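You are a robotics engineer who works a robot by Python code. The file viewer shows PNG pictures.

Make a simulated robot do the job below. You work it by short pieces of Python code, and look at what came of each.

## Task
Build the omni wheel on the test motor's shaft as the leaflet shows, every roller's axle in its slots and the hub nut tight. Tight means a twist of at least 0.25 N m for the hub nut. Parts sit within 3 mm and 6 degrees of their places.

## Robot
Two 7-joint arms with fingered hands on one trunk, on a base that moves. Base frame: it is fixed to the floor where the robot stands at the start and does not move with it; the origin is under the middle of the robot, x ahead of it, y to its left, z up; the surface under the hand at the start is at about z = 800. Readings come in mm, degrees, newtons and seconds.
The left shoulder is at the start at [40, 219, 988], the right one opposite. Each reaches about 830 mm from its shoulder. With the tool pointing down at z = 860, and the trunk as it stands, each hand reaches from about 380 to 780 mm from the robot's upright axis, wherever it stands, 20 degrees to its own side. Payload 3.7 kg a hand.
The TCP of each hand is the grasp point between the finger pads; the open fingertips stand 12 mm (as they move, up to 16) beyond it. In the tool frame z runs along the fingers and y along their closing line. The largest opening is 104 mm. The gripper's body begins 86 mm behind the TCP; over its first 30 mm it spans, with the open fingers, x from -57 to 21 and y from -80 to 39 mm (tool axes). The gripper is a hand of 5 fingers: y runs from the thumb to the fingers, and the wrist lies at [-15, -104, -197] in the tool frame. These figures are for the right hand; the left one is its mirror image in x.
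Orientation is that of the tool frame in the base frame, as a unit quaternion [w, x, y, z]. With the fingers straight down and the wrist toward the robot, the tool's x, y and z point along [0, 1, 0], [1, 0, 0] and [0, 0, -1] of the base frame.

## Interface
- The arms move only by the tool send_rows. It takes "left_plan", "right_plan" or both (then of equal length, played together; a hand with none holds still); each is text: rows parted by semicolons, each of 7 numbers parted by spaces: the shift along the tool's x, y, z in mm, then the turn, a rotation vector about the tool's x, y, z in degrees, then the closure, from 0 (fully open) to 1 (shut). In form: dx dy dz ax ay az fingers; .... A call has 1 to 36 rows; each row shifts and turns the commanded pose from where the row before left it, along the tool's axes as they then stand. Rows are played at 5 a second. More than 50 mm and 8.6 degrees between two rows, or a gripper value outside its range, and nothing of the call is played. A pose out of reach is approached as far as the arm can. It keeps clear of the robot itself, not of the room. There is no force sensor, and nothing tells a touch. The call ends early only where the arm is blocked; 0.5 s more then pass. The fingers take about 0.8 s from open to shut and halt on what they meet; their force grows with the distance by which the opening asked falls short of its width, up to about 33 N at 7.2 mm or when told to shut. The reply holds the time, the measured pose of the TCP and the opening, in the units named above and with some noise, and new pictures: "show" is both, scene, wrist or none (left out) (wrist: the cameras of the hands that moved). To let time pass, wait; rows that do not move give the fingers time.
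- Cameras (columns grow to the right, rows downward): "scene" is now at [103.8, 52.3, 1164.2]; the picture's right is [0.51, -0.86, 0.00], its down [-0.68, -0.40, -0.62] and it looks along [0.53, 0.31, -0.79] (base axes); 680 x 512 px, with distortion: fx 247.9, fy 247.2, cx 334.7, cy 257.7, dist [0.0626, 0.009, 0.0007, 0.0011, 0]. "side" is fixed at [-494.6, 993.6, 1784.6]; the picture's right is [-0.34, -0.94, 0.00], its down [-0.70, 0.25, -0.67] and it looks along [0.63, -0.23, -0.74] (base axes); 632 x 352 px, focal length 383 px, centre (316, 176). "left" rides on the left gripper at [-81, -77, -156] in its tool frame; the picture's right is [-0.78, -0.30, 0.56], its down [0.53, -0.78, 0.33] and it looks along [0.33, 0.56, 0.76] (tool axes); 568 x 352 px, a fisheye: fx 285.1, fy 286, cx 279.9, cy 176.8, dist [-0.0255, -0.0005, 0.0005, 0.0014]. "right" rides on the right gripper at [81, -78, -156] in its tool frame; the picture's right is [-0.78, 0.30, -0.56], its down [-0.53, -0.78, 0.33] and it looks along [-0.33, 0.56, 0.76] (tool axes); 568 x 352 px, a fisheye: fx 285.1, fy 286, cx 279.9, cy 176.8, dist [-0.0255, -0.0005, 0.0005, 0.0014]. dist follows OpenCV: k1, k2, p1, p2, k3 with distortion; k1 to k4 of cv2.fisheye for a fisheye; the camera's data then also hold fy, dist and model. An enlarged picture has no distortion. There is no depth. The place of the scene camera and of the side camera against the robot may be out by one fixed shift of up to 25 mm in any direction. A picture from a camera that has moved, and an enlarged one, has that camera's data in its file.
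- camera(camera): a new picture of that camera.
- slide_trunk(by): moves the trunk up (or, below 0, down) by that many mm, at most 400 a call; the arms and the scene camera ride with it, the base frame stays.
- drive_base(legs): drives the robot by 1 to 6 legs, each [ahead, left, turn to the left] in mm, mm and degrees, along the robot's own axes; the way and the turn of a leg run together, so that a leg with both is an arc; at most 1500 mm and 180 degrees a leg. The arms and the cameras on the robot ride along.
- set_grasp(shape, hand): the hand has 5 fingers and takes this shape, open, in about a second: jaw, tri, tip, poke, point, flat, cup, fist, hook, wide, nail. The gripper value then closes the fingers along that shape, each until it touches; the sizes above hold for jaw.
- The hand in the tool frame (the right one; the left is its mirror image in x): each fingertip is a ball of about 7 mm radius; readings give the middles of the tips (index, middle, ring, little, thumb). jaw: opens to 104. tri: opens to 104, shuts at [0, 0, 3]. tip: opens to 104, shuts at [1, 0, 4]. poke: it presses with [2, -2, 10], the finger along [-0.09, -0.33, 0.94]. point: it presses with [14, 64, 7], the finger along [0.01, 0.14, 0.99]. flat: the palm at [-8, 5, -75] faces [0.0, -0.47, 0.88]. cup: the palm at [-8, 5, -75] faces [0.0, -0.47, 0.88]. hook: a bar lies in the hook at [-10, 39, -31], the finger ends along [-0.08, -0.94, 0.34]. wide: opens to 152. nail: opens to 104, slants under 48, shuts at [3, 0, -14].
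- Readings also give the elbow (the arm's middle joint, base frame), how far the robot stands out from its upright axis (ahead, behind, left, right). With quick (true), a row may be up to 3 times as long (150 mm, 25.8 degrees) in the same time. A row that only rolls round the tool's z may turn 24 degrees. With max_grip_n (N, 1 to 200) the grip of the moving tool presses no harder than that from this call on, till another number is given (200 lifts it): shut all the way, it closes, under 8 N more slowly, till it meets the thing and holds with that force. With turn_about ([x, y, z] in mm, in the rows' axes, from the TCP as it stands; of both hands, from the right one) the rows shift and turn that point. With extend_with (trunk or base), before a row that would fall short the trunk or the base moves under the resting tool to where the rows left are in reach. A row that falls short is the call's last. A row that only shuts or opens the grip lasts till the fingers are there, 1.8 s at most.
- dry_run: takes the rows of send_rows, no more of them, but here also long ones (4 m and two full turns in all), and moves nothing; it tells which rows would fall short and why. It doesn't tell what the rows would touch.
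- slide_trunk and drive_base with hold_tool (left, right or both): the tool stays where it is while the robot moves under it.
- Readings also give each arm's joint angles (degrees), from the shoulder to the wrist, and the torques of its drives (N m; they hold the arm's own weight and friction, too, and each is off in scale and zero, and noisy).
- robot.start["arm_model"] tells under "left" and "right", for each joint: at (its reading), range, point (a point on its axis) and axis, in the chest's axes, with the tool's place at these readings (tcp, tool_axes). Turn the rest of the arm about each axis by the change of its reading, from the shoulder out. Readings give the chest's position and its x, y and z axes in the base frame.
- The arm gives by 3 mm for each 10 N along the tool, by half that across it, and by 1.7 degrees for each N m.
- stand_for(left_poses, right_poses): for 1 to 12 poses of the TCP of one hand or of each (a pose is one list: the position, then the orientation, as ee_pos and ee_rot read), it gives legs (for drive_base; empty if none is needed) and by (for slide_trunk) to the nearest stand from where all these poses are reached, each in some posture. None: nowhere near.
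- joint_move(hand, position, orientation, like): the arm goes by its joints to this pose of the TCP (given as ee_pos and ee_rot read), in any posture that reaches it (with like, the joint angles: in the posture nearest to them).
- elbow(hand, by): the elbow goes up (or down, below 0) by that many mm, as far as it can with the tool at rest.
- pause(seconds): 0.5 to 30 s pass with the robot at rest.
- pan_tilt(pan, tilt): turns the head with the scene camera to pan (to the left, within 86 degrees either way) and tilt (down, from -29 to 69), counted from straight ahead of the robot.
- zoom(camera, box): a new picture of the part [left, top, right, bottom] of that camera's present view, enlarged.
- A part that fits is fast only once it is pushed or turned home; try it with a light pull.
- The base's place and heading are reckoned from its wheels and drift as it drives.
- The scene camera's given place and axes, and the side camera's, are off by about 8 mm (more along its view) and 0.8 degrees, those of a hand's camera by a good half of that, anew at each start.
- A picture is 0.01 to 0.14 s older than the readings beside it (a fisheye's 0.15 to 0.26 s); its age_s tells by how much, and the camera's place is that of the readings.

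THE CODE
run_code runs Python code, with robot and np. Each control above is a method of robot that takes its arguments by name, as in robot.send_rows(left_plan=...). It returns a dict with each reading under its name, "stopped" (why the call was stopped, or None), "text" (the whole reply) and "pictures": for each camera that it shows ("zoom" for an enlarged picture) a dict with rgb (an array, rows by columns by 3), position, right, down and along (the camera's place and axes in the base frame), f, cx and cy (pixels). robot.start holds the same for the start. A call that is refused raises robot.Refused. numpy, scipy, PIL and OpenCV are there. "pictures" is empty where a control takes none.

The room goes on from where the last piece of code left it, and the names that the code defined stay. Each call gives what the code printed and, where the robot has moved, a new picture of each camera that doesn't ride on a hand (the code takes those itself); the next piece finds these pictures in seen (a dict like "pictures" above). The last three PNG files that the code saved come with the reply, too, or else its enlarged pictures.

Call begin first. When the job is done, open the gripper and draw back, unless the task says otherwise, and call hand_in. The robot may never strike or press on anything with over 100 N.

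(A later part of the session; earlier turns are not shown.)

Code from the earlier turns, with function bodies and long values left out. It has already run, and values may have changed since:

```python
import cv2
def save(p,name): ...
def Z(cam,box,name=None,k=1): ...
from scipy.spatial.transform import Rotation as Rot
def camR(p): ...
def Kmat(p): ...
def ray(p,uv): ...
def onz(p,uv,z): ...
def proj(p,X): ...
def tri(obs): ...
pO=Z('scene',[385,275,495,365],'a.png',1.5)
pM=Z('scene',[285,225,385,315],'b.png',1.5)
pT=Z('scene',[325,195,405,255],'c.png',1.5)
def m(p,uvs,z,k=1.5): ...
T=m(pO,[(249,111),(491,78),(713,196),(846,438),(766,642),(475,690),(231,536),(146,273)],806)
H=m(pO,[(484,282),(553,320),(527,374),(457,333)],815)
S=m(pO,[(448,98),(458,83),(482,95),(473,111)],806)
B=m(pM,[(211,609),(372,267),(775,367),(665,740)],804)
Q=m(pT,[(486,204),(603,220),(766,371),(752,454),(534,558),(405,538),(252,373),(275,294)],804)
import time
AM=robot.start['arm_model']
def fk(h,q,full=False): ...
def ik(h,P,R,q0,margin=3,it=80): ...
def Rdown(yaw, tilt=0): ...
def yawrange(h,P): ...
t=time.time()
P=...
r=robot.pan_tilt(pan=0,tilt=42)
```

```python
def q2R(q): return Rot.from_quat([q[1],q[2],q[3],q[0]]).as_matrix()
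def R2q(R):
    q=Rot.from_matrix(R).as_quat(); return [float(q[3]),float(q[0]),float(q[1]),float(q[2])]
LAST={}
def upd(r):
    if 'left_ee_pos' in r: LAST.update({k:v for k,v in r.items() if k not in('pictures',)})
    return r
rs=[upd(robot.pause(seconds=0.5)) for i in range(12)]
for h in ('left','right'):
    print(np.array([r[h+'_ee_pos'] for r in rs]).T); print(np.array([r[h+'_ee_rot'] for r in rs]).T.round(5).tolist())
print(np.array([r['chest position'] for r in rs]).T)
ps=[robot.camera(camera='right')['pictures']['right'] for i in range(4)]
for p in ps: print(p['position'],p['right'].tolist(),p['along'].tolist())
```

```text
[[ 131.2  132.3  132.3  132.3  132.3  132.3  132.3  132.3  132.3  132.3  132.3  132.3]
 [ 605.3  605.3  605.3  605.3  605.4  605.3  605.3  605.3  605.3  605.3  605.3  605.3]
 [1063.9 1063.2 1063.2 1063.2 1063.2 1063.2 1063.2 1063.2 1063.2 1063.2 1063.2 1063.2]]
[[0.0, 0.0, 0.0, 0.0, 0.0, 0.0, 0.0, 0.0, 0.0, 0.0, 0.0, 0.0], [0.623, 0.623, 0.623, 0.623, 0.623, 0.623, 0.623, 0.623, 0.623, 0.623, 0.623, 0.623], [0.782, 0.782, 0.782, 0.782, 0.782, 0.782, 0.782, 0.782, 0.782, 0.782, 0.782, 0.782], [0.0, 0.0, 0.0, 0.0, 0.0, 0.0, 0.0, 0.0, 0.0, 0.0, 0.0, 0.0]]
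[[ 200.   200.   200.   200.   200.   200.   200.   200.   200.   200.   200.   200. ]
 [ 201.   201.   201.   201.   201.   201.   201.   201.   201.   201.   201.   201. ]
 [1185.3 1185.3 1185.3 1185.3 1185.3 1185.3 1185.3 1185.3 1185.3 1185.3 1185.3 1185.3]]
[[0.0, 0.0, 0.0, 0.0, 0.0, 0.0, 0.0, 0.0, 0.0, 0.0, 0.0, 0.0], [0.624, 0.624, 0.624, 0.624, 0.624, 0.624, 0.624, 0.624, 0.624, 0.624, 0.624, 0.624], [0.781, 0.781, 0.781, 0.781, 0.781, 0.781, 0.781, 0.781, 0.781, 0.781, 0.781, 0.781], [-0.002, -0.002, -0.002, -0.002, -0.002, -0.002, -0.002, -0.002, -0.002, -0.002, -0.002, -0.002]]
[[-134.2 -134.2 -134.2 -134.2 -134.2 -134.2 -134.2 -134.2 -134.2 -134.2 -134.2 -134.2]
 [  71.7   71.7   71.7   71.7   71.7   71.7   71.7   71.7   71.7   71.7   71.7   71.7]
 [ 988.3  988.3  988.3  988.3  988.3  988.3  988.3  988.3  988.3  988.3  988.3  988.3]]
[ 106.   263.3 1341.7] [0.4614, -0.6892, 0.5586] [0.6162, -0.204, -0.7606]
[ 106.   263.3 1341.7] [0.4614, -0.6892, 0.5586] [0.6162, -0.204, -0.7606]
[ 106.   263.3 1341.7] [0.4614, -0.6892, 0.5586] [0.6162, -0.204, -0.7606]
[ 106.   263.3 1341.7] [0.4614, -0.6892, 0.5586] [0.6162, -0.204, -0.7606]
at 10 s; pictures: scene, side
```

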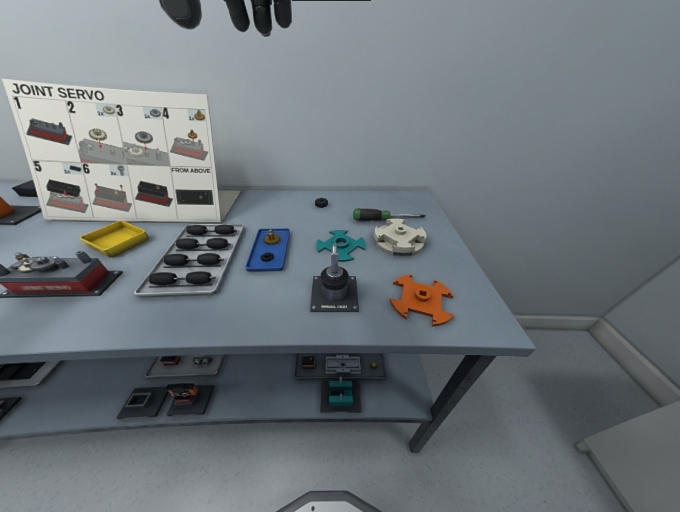

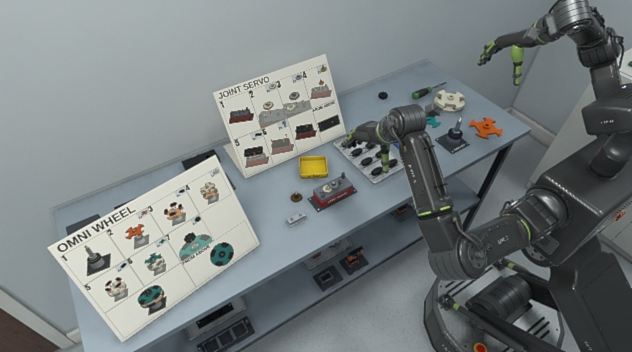

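```python
for sh in ['tri','nail','tip']:
    r=upd(robot.set_grasp(shape=sh,hand='right')); print(sh,r['right_width'],r['right_fingertips'])
    for g in (0.5,0.65,0.75,0.8,0.9):
        r=upd(robot.send_rows(right_plan=f'0 0 0 0 0 0 {g};0 0 0 0 0 0 {g}')); print('  ',g,r['right_width'],r['right_fingertips'],r['right_ee_pos'])
        if g==0.75:
            save(cv2.resize(robot.camera(camera='right')['pictures']['right']['rgb'],None,fx=2,fy=2,interpolation=cv2.INTER_CUBIC),sh+'.png')
```

```text
tri 102.0 [[8.4, 57.8, 3.7], [-9.2, 59.9, 4.1], [-24.8, -7.1, -49.6], [-36.8, -9.2, -55.8], [-0.5, -59.2, 1.6]]
   0.5 50.6 [[8.2, 33.1, 3.7], [-9.4, 32.7, 4.3], [-25.7, -6.9, -56.4], [-35.6, -7.5, -61.9], [-0.2, -33.9, 2.8]] [200.3, 201.5, 1185.3]
   0.65 35.9 [[9.4, 25.3, 3.7], [-8.4, 25.3, 3.2], [-25.7, -6.9, -56.4], [-37.3, -8.4, -62.8], [-0.2, -24.4, 2.6]] [200.3, 201.5, 1185.4]
   0.75 24.7 [[7.9, 20.1, 3.8], [-8.6, 20.1, 3.7], [-25.4, -7.1, -54.9], [-37.3, -8.4, -62.8], [-0.2, -19.1, 2.6]] [200.3, 201.5, 1185.4]
   0.8 20.4 [[7.9, 17.8, 4.3], [-8.9, 17.8, 4.8], [-25.4, -7.1, -54.9], [-36.3, -8.7, -61.8], [0.5, -17.8, 2.8]] [200.3, 201.5, 1185.4]
   0.9 11.0 [[9.6, 11.9, 3.6], [-9.2, 12.0, 2.5], [-25.4, -7.1, -54.9], [-37.3, -8.1, -61.0], [0.0, -13.2, 3.1]] [200.3, 201.5, 1185.4]
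nail 93.3 [[0.7, 56.9, 3.6], [-9.0, -3.9, -46.1], [-25.4, -7.1, -54.9], [-37.3, -8.1, -61.0], [0.8, -59.2, 1.9]]
   0.5 52.0 [[0.0, 33.6, -11.2], [-8.9, -3.7, -46.5], [-25.4, -7.1, -54.9], [-36.1, -8.0, -62.2], [0.1, -33.6, -11.4]] [200.3, 201.5, 1185.4]
   0.65 36.4 [[1.8, 24.9, -14.0], [-8.9, -3.7, -46.5], [-25.4, -7.1, -54.9], [-36.8, -8.0, -62.0], [1.7, -25.3, -14.6]] [200.3, 201.5, 1185.4]
   0.75 25.5 [[2.2, 20.5, -15.1], [-8.9, -3.7, -46.5], [-24.8, -7.2, -55.5], [-36.8, -8.0, -62.0], [2.0, -21.4, -15.0]] [200.3, 201.5, 1185.4]
   0.8 20.0 [[1.3, 17.1, -13.6], [-8.9, -3.7, -46.5], [-24.8, -7.2, -55.5], [-37.4, -7.7, -61.9], [3.1, -18.3, -14.9]] [200.3, 201.5, 1185.4]
   0.9 10.4 [[2.9, 13.2, -13.8], [-8.9, -3.7, -46.5], [-24.8, -7.7, -55.1], [-35.4, -7.9, -60.7], [1.5, -12.9, -15.7]] [200.3, 201.5, 1185.4]
tip 95.1 [[-0.3, 57.5, 2.6], [-8.9, -3.7, -46.5], [-24.8, -7.7, -55.1], [-35.4, -7.9, -60.7], [0.3, -58.4, 2.0]]
   0.5 49.5 [[-0.3, 32.5, 4.3], [-8.9, -3.7, -46.5], [-24.8, -7.7, -55.1], [-37.0, -8.2, -62.3], [-0.1, -34.2, 3.1]] [200.3, 201.5, 1185.4]
   0.65 33.6 [[0.6, 25.0, 3.9], [-8.9, -3.7, -46.5], [-24.8, -7.7, -55.1], [-36.1, -8.2, -62.1], [0.5, -25.6, 3.4]] [200.3, 201.5, 1185.4]
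   0.75 21.8 [[-0.2, 19.8, 4.0], [-8.9, -3.7, -46.5], [-24.8, -7.7, -55.1], [-37.4, -7.8, -61.1], [0.6, -21.4, 3.3]] [200.3, 201.5, 1185.4]
   0.8 19.9 [[0.2, 18.7, 4.9], [-8.9, -3.7, -46.5], [-24.8, -7.7, -55.1], [-37.4, -7.8, -61.1], [0.6, -18.2, 2.8]] [200.3, 201.5, 1185.4]
   0.9 11.8 [[0.5, 12.3, 4.1], [-8.9, -3.7, -46.5], [-25.1, -7.0, -56.0], [-37.4, -7.8, -61.1], [0.1, -13.7, 2.4]] [200.3, 201.5, 1185.4]
at 31 s; pictures: scene, side, tri.png, nail.png, tip.png
```

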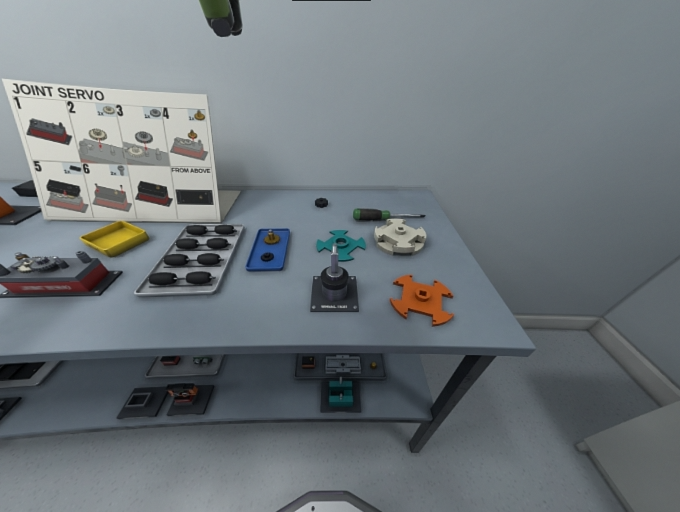

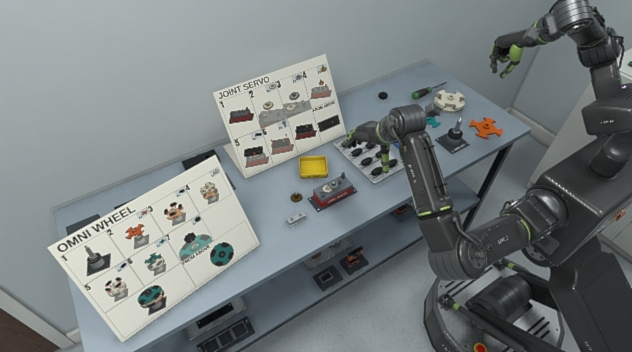

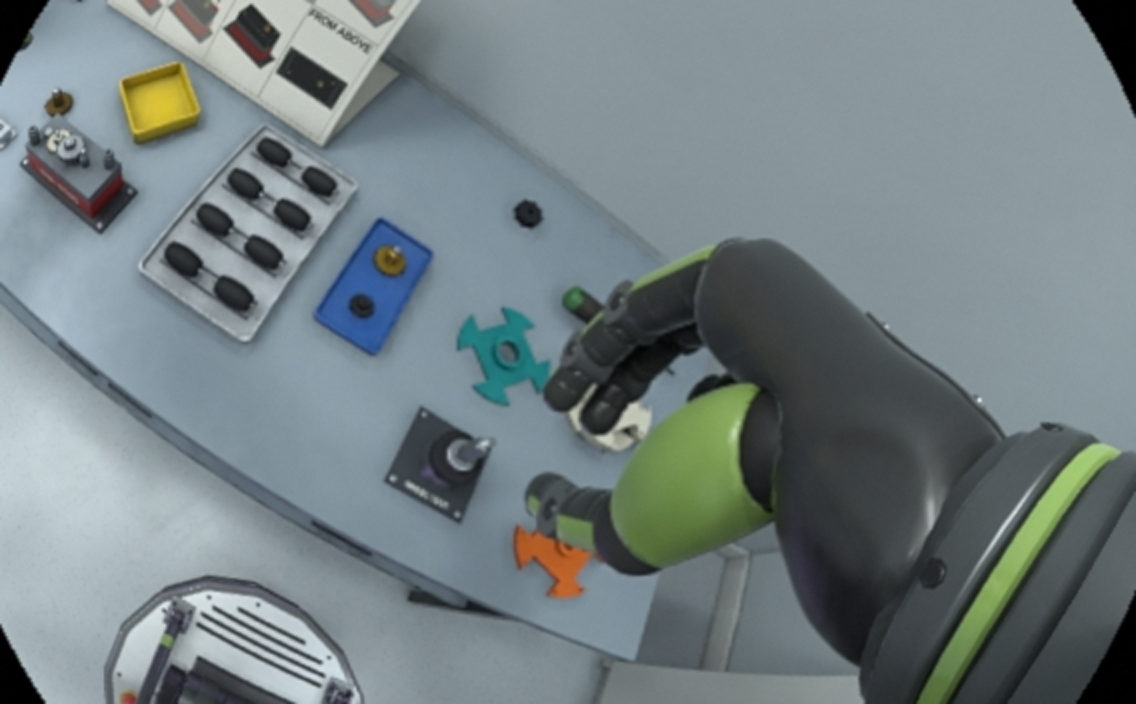

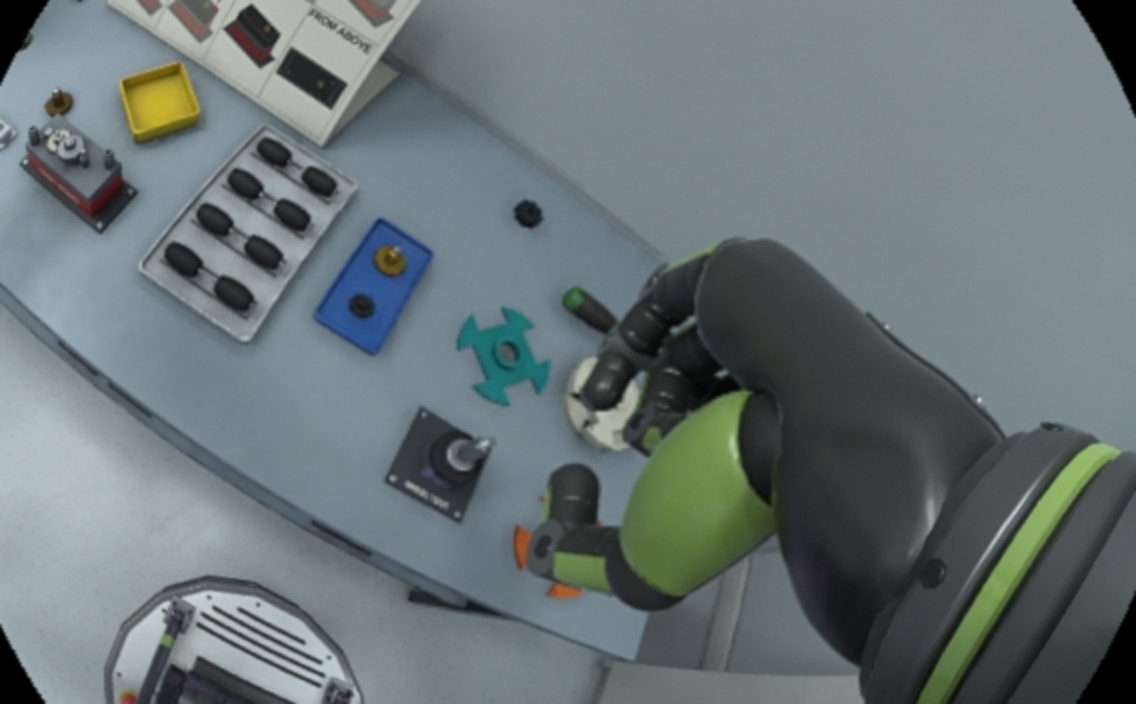

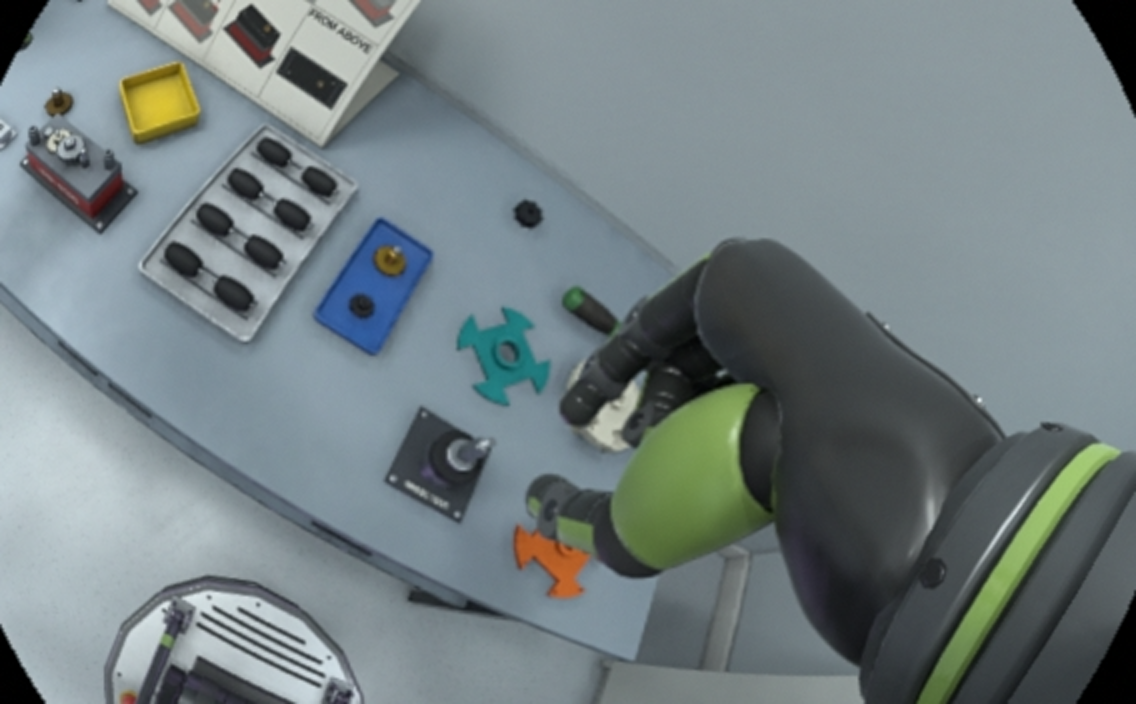

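```python
CMD={}; GRIP={'left':0.0,'right':0.0}
def meas(h): return np.array(LAST[h+'_ee_pos'],float),q2R(LAST[h+'_ee_rot'])
def report(h):
    P,R=meas(h);Pc,Rc=CMD[h]
    print(h,'pos',P,'dP',P-Pc,'dR',np.degrees(Rot.from_matrix(R@Rc.T).as_rotvec()),'w',LAST[h+'_width'],'q',np.round(LAST[h+'_joint angles']),'chest z',LAST['chest position'][2])
def jmove(h,P,R,like=None):
    kw={} if like is None else {'like':[float(x) for x in like]}
    r=upd(robot.joint_move(hand=h,position=[float(x) for x in P],orientation=R2q(R),**kw))
    CMD[h]=(np.array(P,float),R.copy())
    if r['stopped']: print('STOPPED',r['stopped'])
    report(h); return r
def mkrows(h,P,R,g,step,astep,nmin=1):
    P0,R0=CMD[h]
    rv=Rot.from_matrix(R@R0.T).as_rotvec()
    n=max(nmin,int(np.ceil(np.linalg.norm(P-P0)/step-1e-6)),int(np.ceil(np.degrees(np.linalg.norm(rv))/astep-1e-6)))
    rows=[];Pp,Rp=P0,R0
    for i in range(1,n+1):
        Pi=P0+(P-P0)*i/n;Ri=Rot.from_rotvec(rv*i/n).as_matrix()@R0
        rows.append([*(Rp.T@(Pi-Pp)),*np.degrees(Rot.from_matrix(Rp.T@Ri).as_rotvec()),g]);Pp,Rp=Pi,Ri
    return rows
def txt(rows): return ';'.join(' '.join(f'{x:.4f}' for x in r) for r in rows)
class Stop(Exception): pass
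def go(h,P=None,R=None,g=None,step=25,astep=7,hold=0,quiet=False,nmin=1,**kw):
    P=CMD[h][0] if P is None else np.array(P,float); R=CMD[h][1] if R is None else R
    g=GRIP[h] if g is None else g
    rows=mkrows(h,P,R,g,step,astep,nmin)+[[0]*6+[g]]*hold
    for i in range(0,len(rows),36):
        r=upd(robot.send_rows(**{h+'_plan':txt(rows[i:i+36])},**kw)); GRIP[h]=g
        if r['stopped']:
            print('STOPPED',r['stopped']); CMD[h]=meas(h); report(h); raise Stop(r['text'])
    CMD[h]=(P,R)
    if not quiet: report(h)
    return r
def dry(h,P,R):
    return robot.dry_run(**{h+'_plan':txt(mkrows(h,np.array(P,float),R,GRIP[h],45,8))})['text']
def rel(h,d,**kw): return go(h,CMD[h][0]+np.array(d,float),**kw)
def shape(h,s):
    upd(robot.set_grasp(shape=s,hand=h)); GRIP[h]=0.0
def cam(c,name=None,k=2):
    p=robot.camera(camera=c)['pictures'][c]
    if name: save(cv2.resize(p['rgb'],None,fx=k,fy=k,interpolation=cv2.INTER_CUBIC),name)
    return p
shape('right','tri')
jmove('right',[327,3,960],Rdown(12.8),like=[68,40,-40,108,62,-97,22])
p=cam('right','a.png')
```

```text
right pos [327.6   2.5 959.9] dP [ 0.6 -0.5 -0.1] dR [ 0.2  -0.3  -0.05] w 97.3 q [103.  49. -69. 121.  77. -99.  68.] chest z 988.2
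at 34 s; pictures: scene, side, a.png
```

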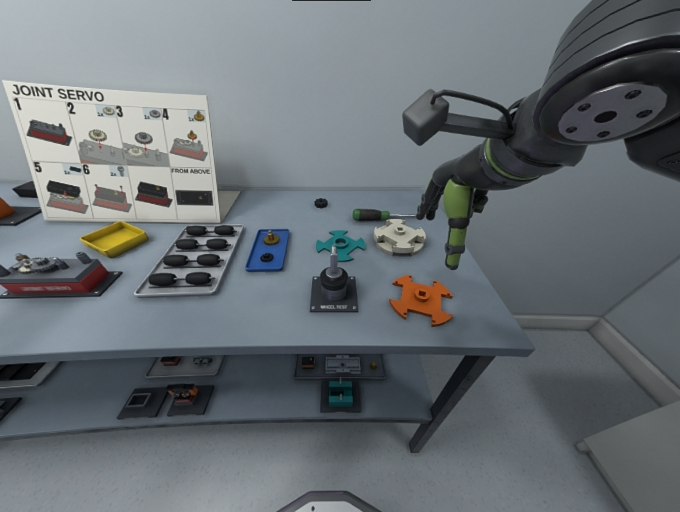

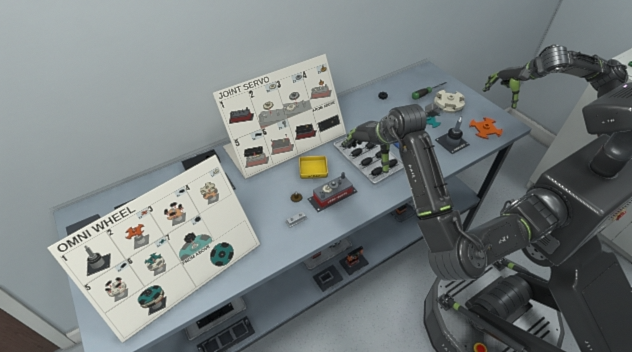

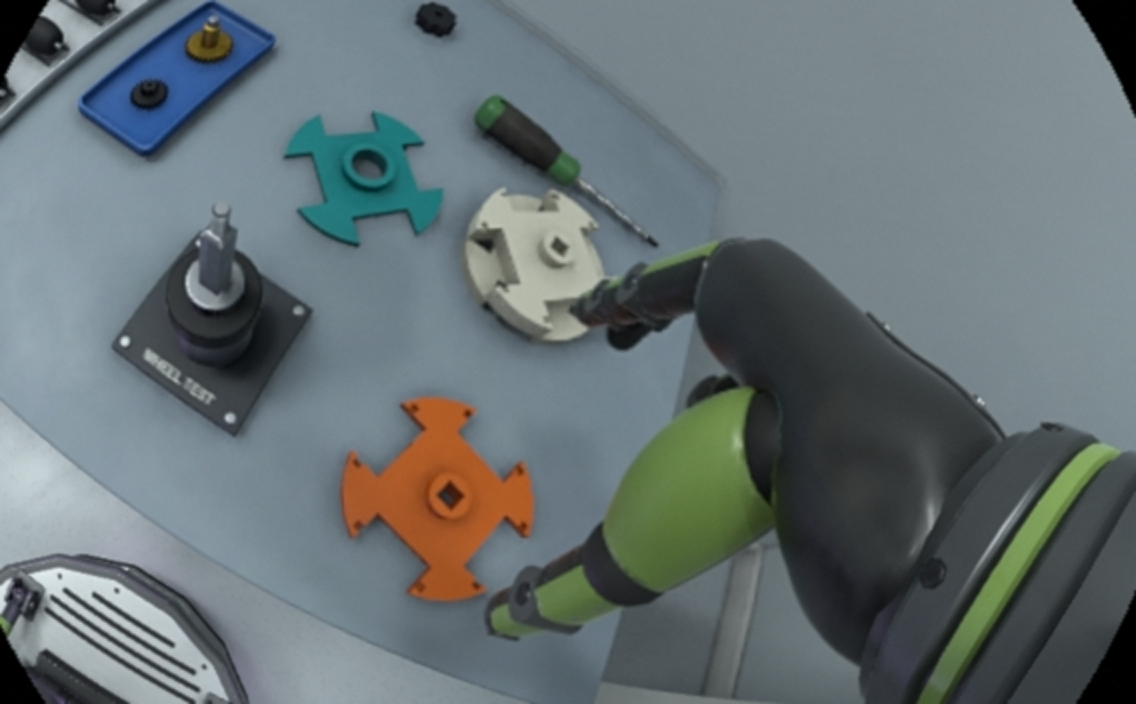

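```python
def look(c,X,rad,name=None,k=2,base=None):
    b=base if base is not None else cam(c)
    X=np.array(X,float);uv=proj(b,X);d=np.linalg.norm(X-b['position'])
    H,W=b['rgb'].shape[:2]
    dirv=(X-b['position'])/d;e1=np.cross(dirv,b['down']);e1/=np.linalg.norm(e1);e2=np.cross(dirv,e1)
    hh=max(np.abs(proj(b,X+rad*e2)-uv).max(),H/12*0.7);hw=hh
    box=[uv[0]-hw,uv[1]-hh,uv[0]+hw,uv[1]+hh]
    box=[int(max(0,round(box[0]))),int(max(0,round(box[1]))),int(min(W,round(box[2]))),int(min(H,round(box[3])))]
    if box[2]-box[0]<10 or box[3]-box[1]<10: return None
    p=Z(c,box,name,k); p['cam']=c
    if c in CMD: p['cmd']=(CMD[c][0].copy(),CMD[c][1].copy()); p['meas']=meas(c)
    return p
OBJ={'orange':([327,3,806],68),'teal':([455,187,804],68),'motor':([302.5,169.5,850],75)}
VIEWS=[]
def snap(h,names):
    b=cam(h);v={'hand':h,'base':b,'cmd':CMD[h],'meas':meas(h),'pics':{}}
    for n in names:
        uv=proj(b,OBJ[n][0])
        if 20<uv[0]<548 and 20<uv[1]<332: v['pics'][n]=look(h,*OBJ[n],base=b)
    VIEWS.append(v);return v
v=snap('right',['orange','teal','motor'])
for n,p in v['pics'].items():
    save(cv2.resize(p['rgb'],None,fx=2,fy=2,interpolation=cv2.INTER_CUBIC),n+'.png');print(n,{k:x for k,x in p.items() if k not in('rgb','cmd','meas')})
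print({k:x for k,x in v['base'].items() if k!='rgb'})
P,R=v['meas'];print(R.T@(v['base']['position']-P),camR(v['base'])@R)
```

```text
orange {'position': array([ 232.2,   63.5, 1115.5]), 'right': array([ 0.46, -0.69,  0.56]), 'down': array([-0.64, -0.69, -0.34]), 'along': array([ 0.62, -0.2 , -0.76]), 'f': 1126.1, 'cx': 638.7, 'cy': -66.9, 'age_s': 0.211, 'cam': 'right'}
teal {'position': array([ 232.2,   63.5, 1115.5]), 'right': array([ 0.46, -0.69,  0.56]), 'down': array([-0.64, -0.69, -0.34]), 'along': array([ 0.62, -0.2 , -0.76]), 'f': 1159.3, 'cx': 847.7, 'cy': 731.0, 'age_s': 0.207, 'cam': 'right'}
motor {'position': array([ 232.2,   63.5, 1115.5]), 'right': array([ 0.46, -0.69,  0.56]), 'down': array([-0.64, -0.69, -0.34]), 'along': array([ 0.62, -0.2 , -0.76]), 'f': 485.4, 'cx': 789.1, 'cy': 375.0, 'age_s': 0.204, 'cam': 'right'}
{'position': array([ 232.2,   63.5, 1115.5]), 'right': array([ 0.46, -0.69,  0.56]), 'down': array([-0.64, -0.69, -0.34]), 'along': array([ 0.62, -0.2 , -0.76]), 'f': 285.1, 'cx': 279.9, 'cy': 176.8, 'fy': 286.0, 'dist': array([-0.03, -0.  ,  0.  ,  0.  ]), 'model': 'fisheye', 'age_s': 0.204}
[  80.89  -78.66 -155.89] [[-0.78  0.3  -0.56]
 [-0.53 -0.78  0.33]
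 [-0.33  0.55  0.76]]
at 36 s; pictures: orange.png, teal.png, motor.png
```

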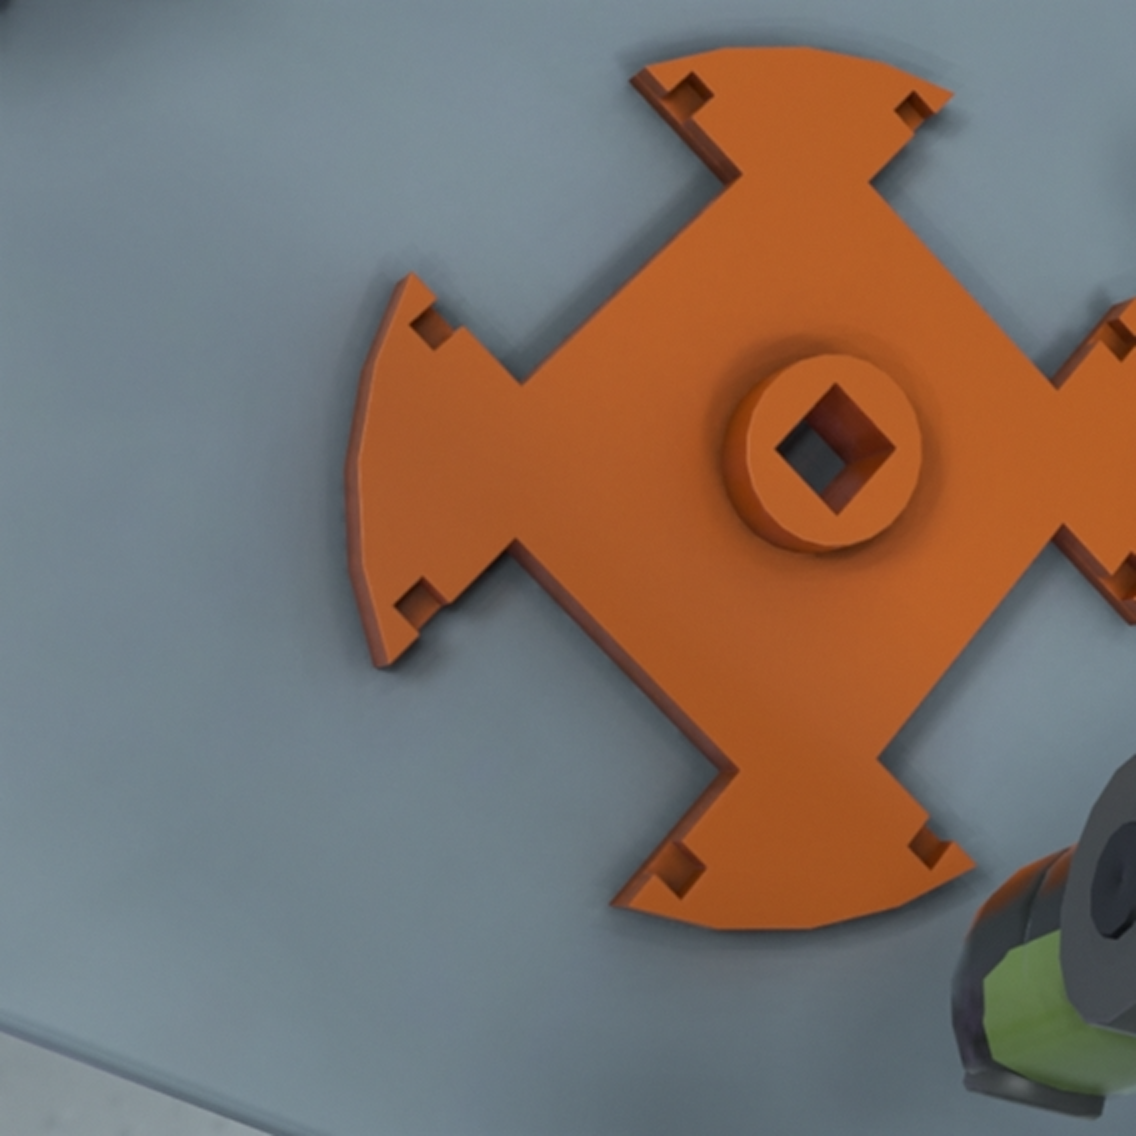

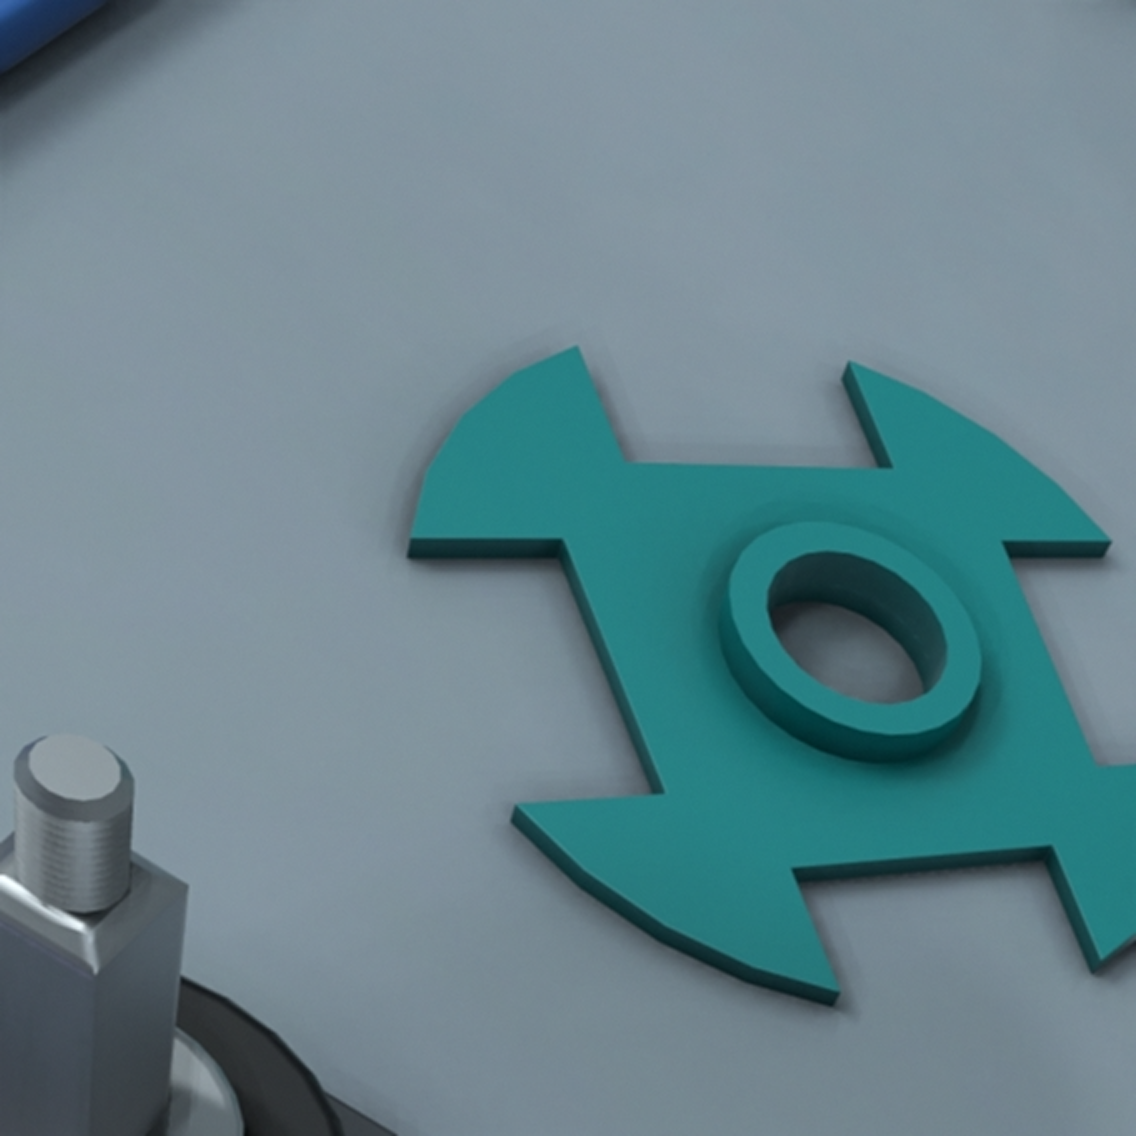

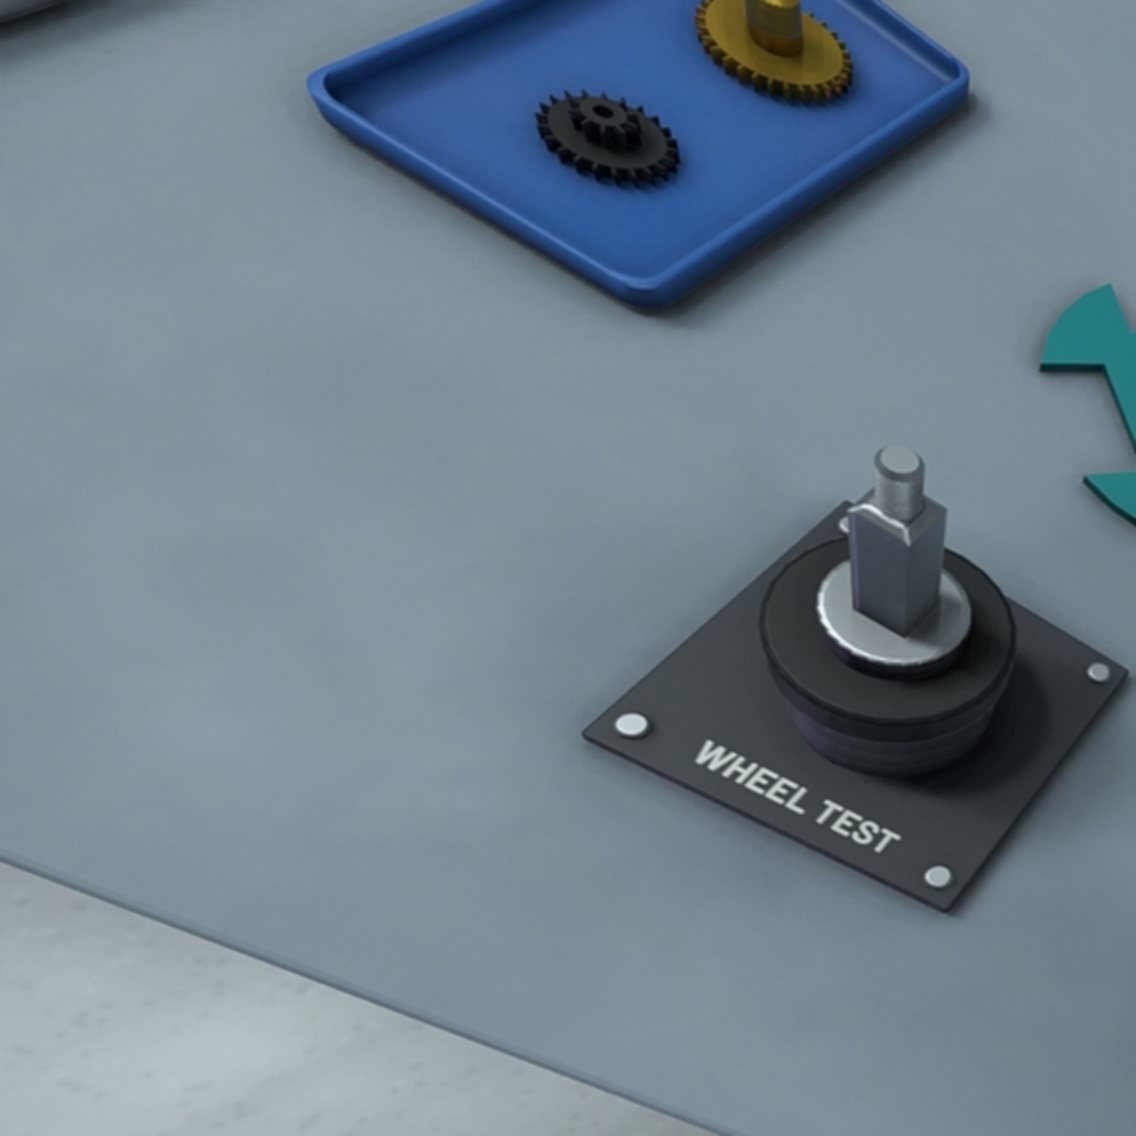

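```python
pp=v['pics']
P=m(pp['orange'],[(522,386),(741,174),(869,182),(1057,389),(1064,523),(877,758),(739,770),(516,538)],806,2);print(P,P.mean(0),np.linalg.norm(P-np.roll(P,-1,0),axis=1))
Q=m(pp['teal'],[(624,462),(892,468),(1003,541),(1099,766),(1051,846),(792,869),(664,793),(562,539)],804,2);print(Q.mean(0),np.linalg.norm(Q-np.roll(Q,-1,0),axis=1))
B=m(pp['motor'],[(583,734),(846,502),(1128,669),(948,908)],804,2);print(B,B.mean(0),np.linalg.norm(B-np.roll(B,-1,0),axis=1))
for z in (890,900,910,920):print(m(pp['motor'],[(899,460)],z,2))
```

```text
[[327.81  25.   806.  ]
 [371.07  20.73 806.  ]
 [383.82   5.04 806.  ]
 [379.37 -38.09 806.  ]
 [363.99 -50.77 806.  ]
 [320.54 -45.98 806.  ]
 [307.97 -30.48 806.  ]
 [312.52  12.65 806.  ]] [345.89 -12.74 806.  ] [43.47 20.22 43.35 19.93 43.71 19.95 43.37 19.66]
[478.62 171.46 804.  ] [43.62 20.04 43.49 20.21 43.21 19.93 43.27 19.56]
[[269.38 186.34 804.  ]
 [356.1  205.88 804.  ]
 [376.41 119.94 804.  ]
 [289.44  99.95 804.  ]] [322.83 153.03 804.  ] [88.89 88.3  89.24 88.69]
[337.06 169.28 890.  ]
[332.41 164.59 900.  ]
[327.76 159.9  910.  ]
[323.11 155.2  920.  ]
at 36 s; pictures: none, as the robot has not moved
```

```python
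OBJ={'orange':([346,-13,806],72),'teal':([478.6,171.5,804],72),'motor':([323,153,850],80)}
VIEWS.clear()
def Rt(yaw,tx=0,ty=0): return Rdown(yaw)@Rot.from_euler('xy',[tx,ty],degrees=True).as_matrix()
poses=[([346,-13,960],Rt(12.8)),([346,-40,900],Rt(12.8)),([380,-40,900],Rt(-30)),([340,-10,960],Rt(-70)),([380,60,1000],Rt(-30)),
([400,80,1000],Rt(12.8,15,0)),([380,60,1020],Rt(12.8,-15,10)),([380,0,980],Rt(12.8,0,-20)),([400,80,990],Rt(55)),([400,30,960],Rt(90)),([400,110,990],Rt(100)),([420,30,920],Rt(55,10,10)),([430,130,990],Rt(12.8))]
for P,R in poses:
    t=dry('right',P,R)
    if 'short' in t and 'no row' not in t.lower() and 'none' not in t.lower(): print(P,t)
    print(t[:200]);break
```

```text
every row is in reach
right fingertips at the last pose, as now bent (base frame): [[402.0, 9.0, 957.0], [405.0, -8.0, 956.0], [345.0, -39.0, 1016.0], [346.0, -51.0, 1021.0], [288.0, -26.0, 959.0]]
at 38 s; pictures: scene, side
```

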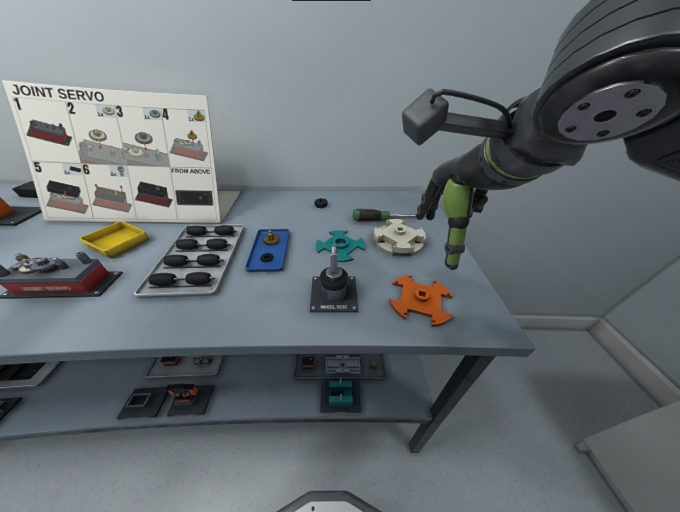

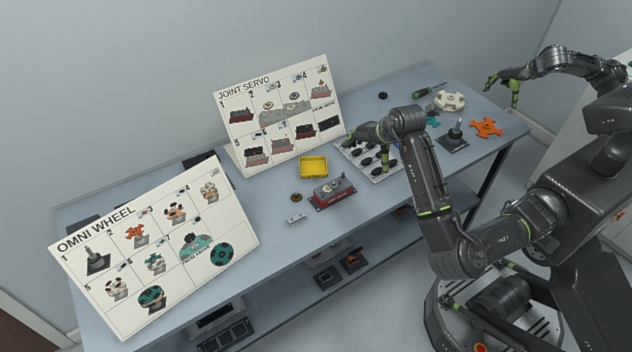

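```python
old=dict(v['base']);old.update(position=np.array([278.7,134.6,1340.5]),right=np.array([0.3,-0.77,0.56]),down=np.array([-0.78,-0.54,-0.33]),along=np.array([0.56,-0.33,-0.76]))
print('cabinet corner',tri([(old,(280,315)),(seen['scene'],(578,445))]))
for P,R in poses:
    t=dry('right',P,R)
    if not t.startswith('every row'): print('skip',P,t[:300]); continue
    go('right',P,R,step=35,hold=1); print('   elbow',LAST['right_elbow'])
    snap('right',['orange','teal','motor'])
def sheet(ims,name,cols=4,sz=380):
    rows=-(-len(ims)//cols);S=np.zeros((rows*sz,cols*sz,3),np.uint8)
    for i,im in enumerate(ims):
        k=sz/max(im.shape[:2]);t=cv2.resize(im,None,fx=k,fy=k,interpolation=cv2.INTER_AREA if k<1 else cv2.INTER_CUBIC)[:sz,:sz]
        S[i//cols*sz:i//cols*sz+t.shape[0],i%cols*sz:i%cols*sz+t.shape[1]]=t
    save(S,name)
for n in OBJ: sheet([w['pics'][n]['rgb'] for w in VIEWS if w['pics'].get(n) is not None],n+'.png',5,280)
```

```text
cabinet corner (array([ 507.71, -801.  , -105.14]), [np.float64(14.371996981485472), np.float64(14.371996981485491)])
right pos [346.1 -12.9 958.4] dP [ 0.1  0.1 -1.6] dR [ 0.2  -0.3  -0.05] w 97.3 q [101.  51. -69. 118.  76. -98.  63.] chest z 988.2
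   elbow [207.6, -316.4, 1039.2]
right pos [343.6 -39.7 902.3] dP [-2.4  0.3  2.3] dR [ 0.18 -0.14 -0.05] w 97.3 q [ 94.  59. -71. 125.  71. -91.  63.] chest z 988.2
   elbow [186.3, -351.3, 1006.5]
right pos [380.5 -41.4 899.3] dP [ 0.5 -1.4 -0.7] dR [ 0.16 -0.04  0.  ] w 97.3 q [ 106.   45.  -88.  113.   69. -109.  104.] chest z 986.4
   elbow [222.8, -286.2, 1053.5]
right pos [340.6 -11.8 962.2] dP [ 0.6 -1.8  2.2] dR [-0.21 -0.15 -0.19] w 97.3 q [ 130.   25. -111.   96.  103. -116.  142.] chest z 987.4
   elbow [202.4, -200.5, 1170.6]
right pos [378.9  60.4 999.7] dP [-1.1  0.4 -0.3] dR [-0.1  -0.06  0.  ] w 97.3 q [ 137.   20. -114.   92.   97.  -95.  103.] chest z 987.3
   elbow [182.7, -177.7, 1205.2]
right pos [ 401.    79.3 1000.5] dP [ 1.  -0.7  0.5] dR [0.16 0.15 0.36] w 97.3 q [ 126.   26. -103.   78.  104.  -86.   50.] chest z 987.2
   elbow [215.6, -196.3, 1160.4]
right pos [ 379.5   62.4 1017.9] dP [-0.5  2.4 -2.1] dR [ 0.1  -0.14  0.02] w 97.3 q [ 134.   44. -105.  114.   77.  -68.   80.] chest z 986.9
   elbow [170.7, -299.3, 1150.7]
right pos [378.7   0.7 980.6] dP [-1.3  0.7  0.6] dR [-0.1   0.04  0.14] w 97.3 q [ 136.   34. -112.  106.   85.  -86.   59.] chest z 986.7
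   elbow [176.3, -253.1, 1178.5]
right pos [403.   80.2 989.4] dP [ 3.   0.2 -0.6] dR [-0.25 -0.04  0.31] w 97.3 q [120.  38. -98.  89. 108. -66.   9.] chest z 986.5
   elbow [209.4, -261.0, 1122.2]
right pos [400.9  29.6 957.8] dP [ 0.9 -0.4 -2.2] dR [ 0.11 -0.23  0.23] w 97.3 q [109.  43. -88.  79. 124. -78. -39.] chest z 987.3
   elbow [219.8, -276.9, 1068.7]
right pos [401.8 112.4 989.6] dP [ 1.8  2.4 -0.4] dR [-0.23 -0.02 -0.13] w 97.3 q [110.  26. -86.  63. 128. -83. -45.] chest z 985.1
   elbow [246.5, -193.1, 1089.4]
right pos [419.7  32.2 922.7] dP [-0.3  2.2  2.7] dR [ 0.07 -0.02 -0.09] w 97.3 q [ 112.   40. -100.   79.  117.  -71.   -3.] chest z 988.9
   elbow [223.3, -270.0, 1082.2]
right pos [431.8 131.6 990.9] dP [1.8 1.6 0.9] dR [-0.02  0.16  0.02] w 97.3 q [ 130.   20. -112.   82.   96.  -70.   60.] chest z 987.1
   elbow [203.8, -173.9, 1176.8]
at 63 s; pictures: scene, side, orange.png, teal.png, motor.png
```

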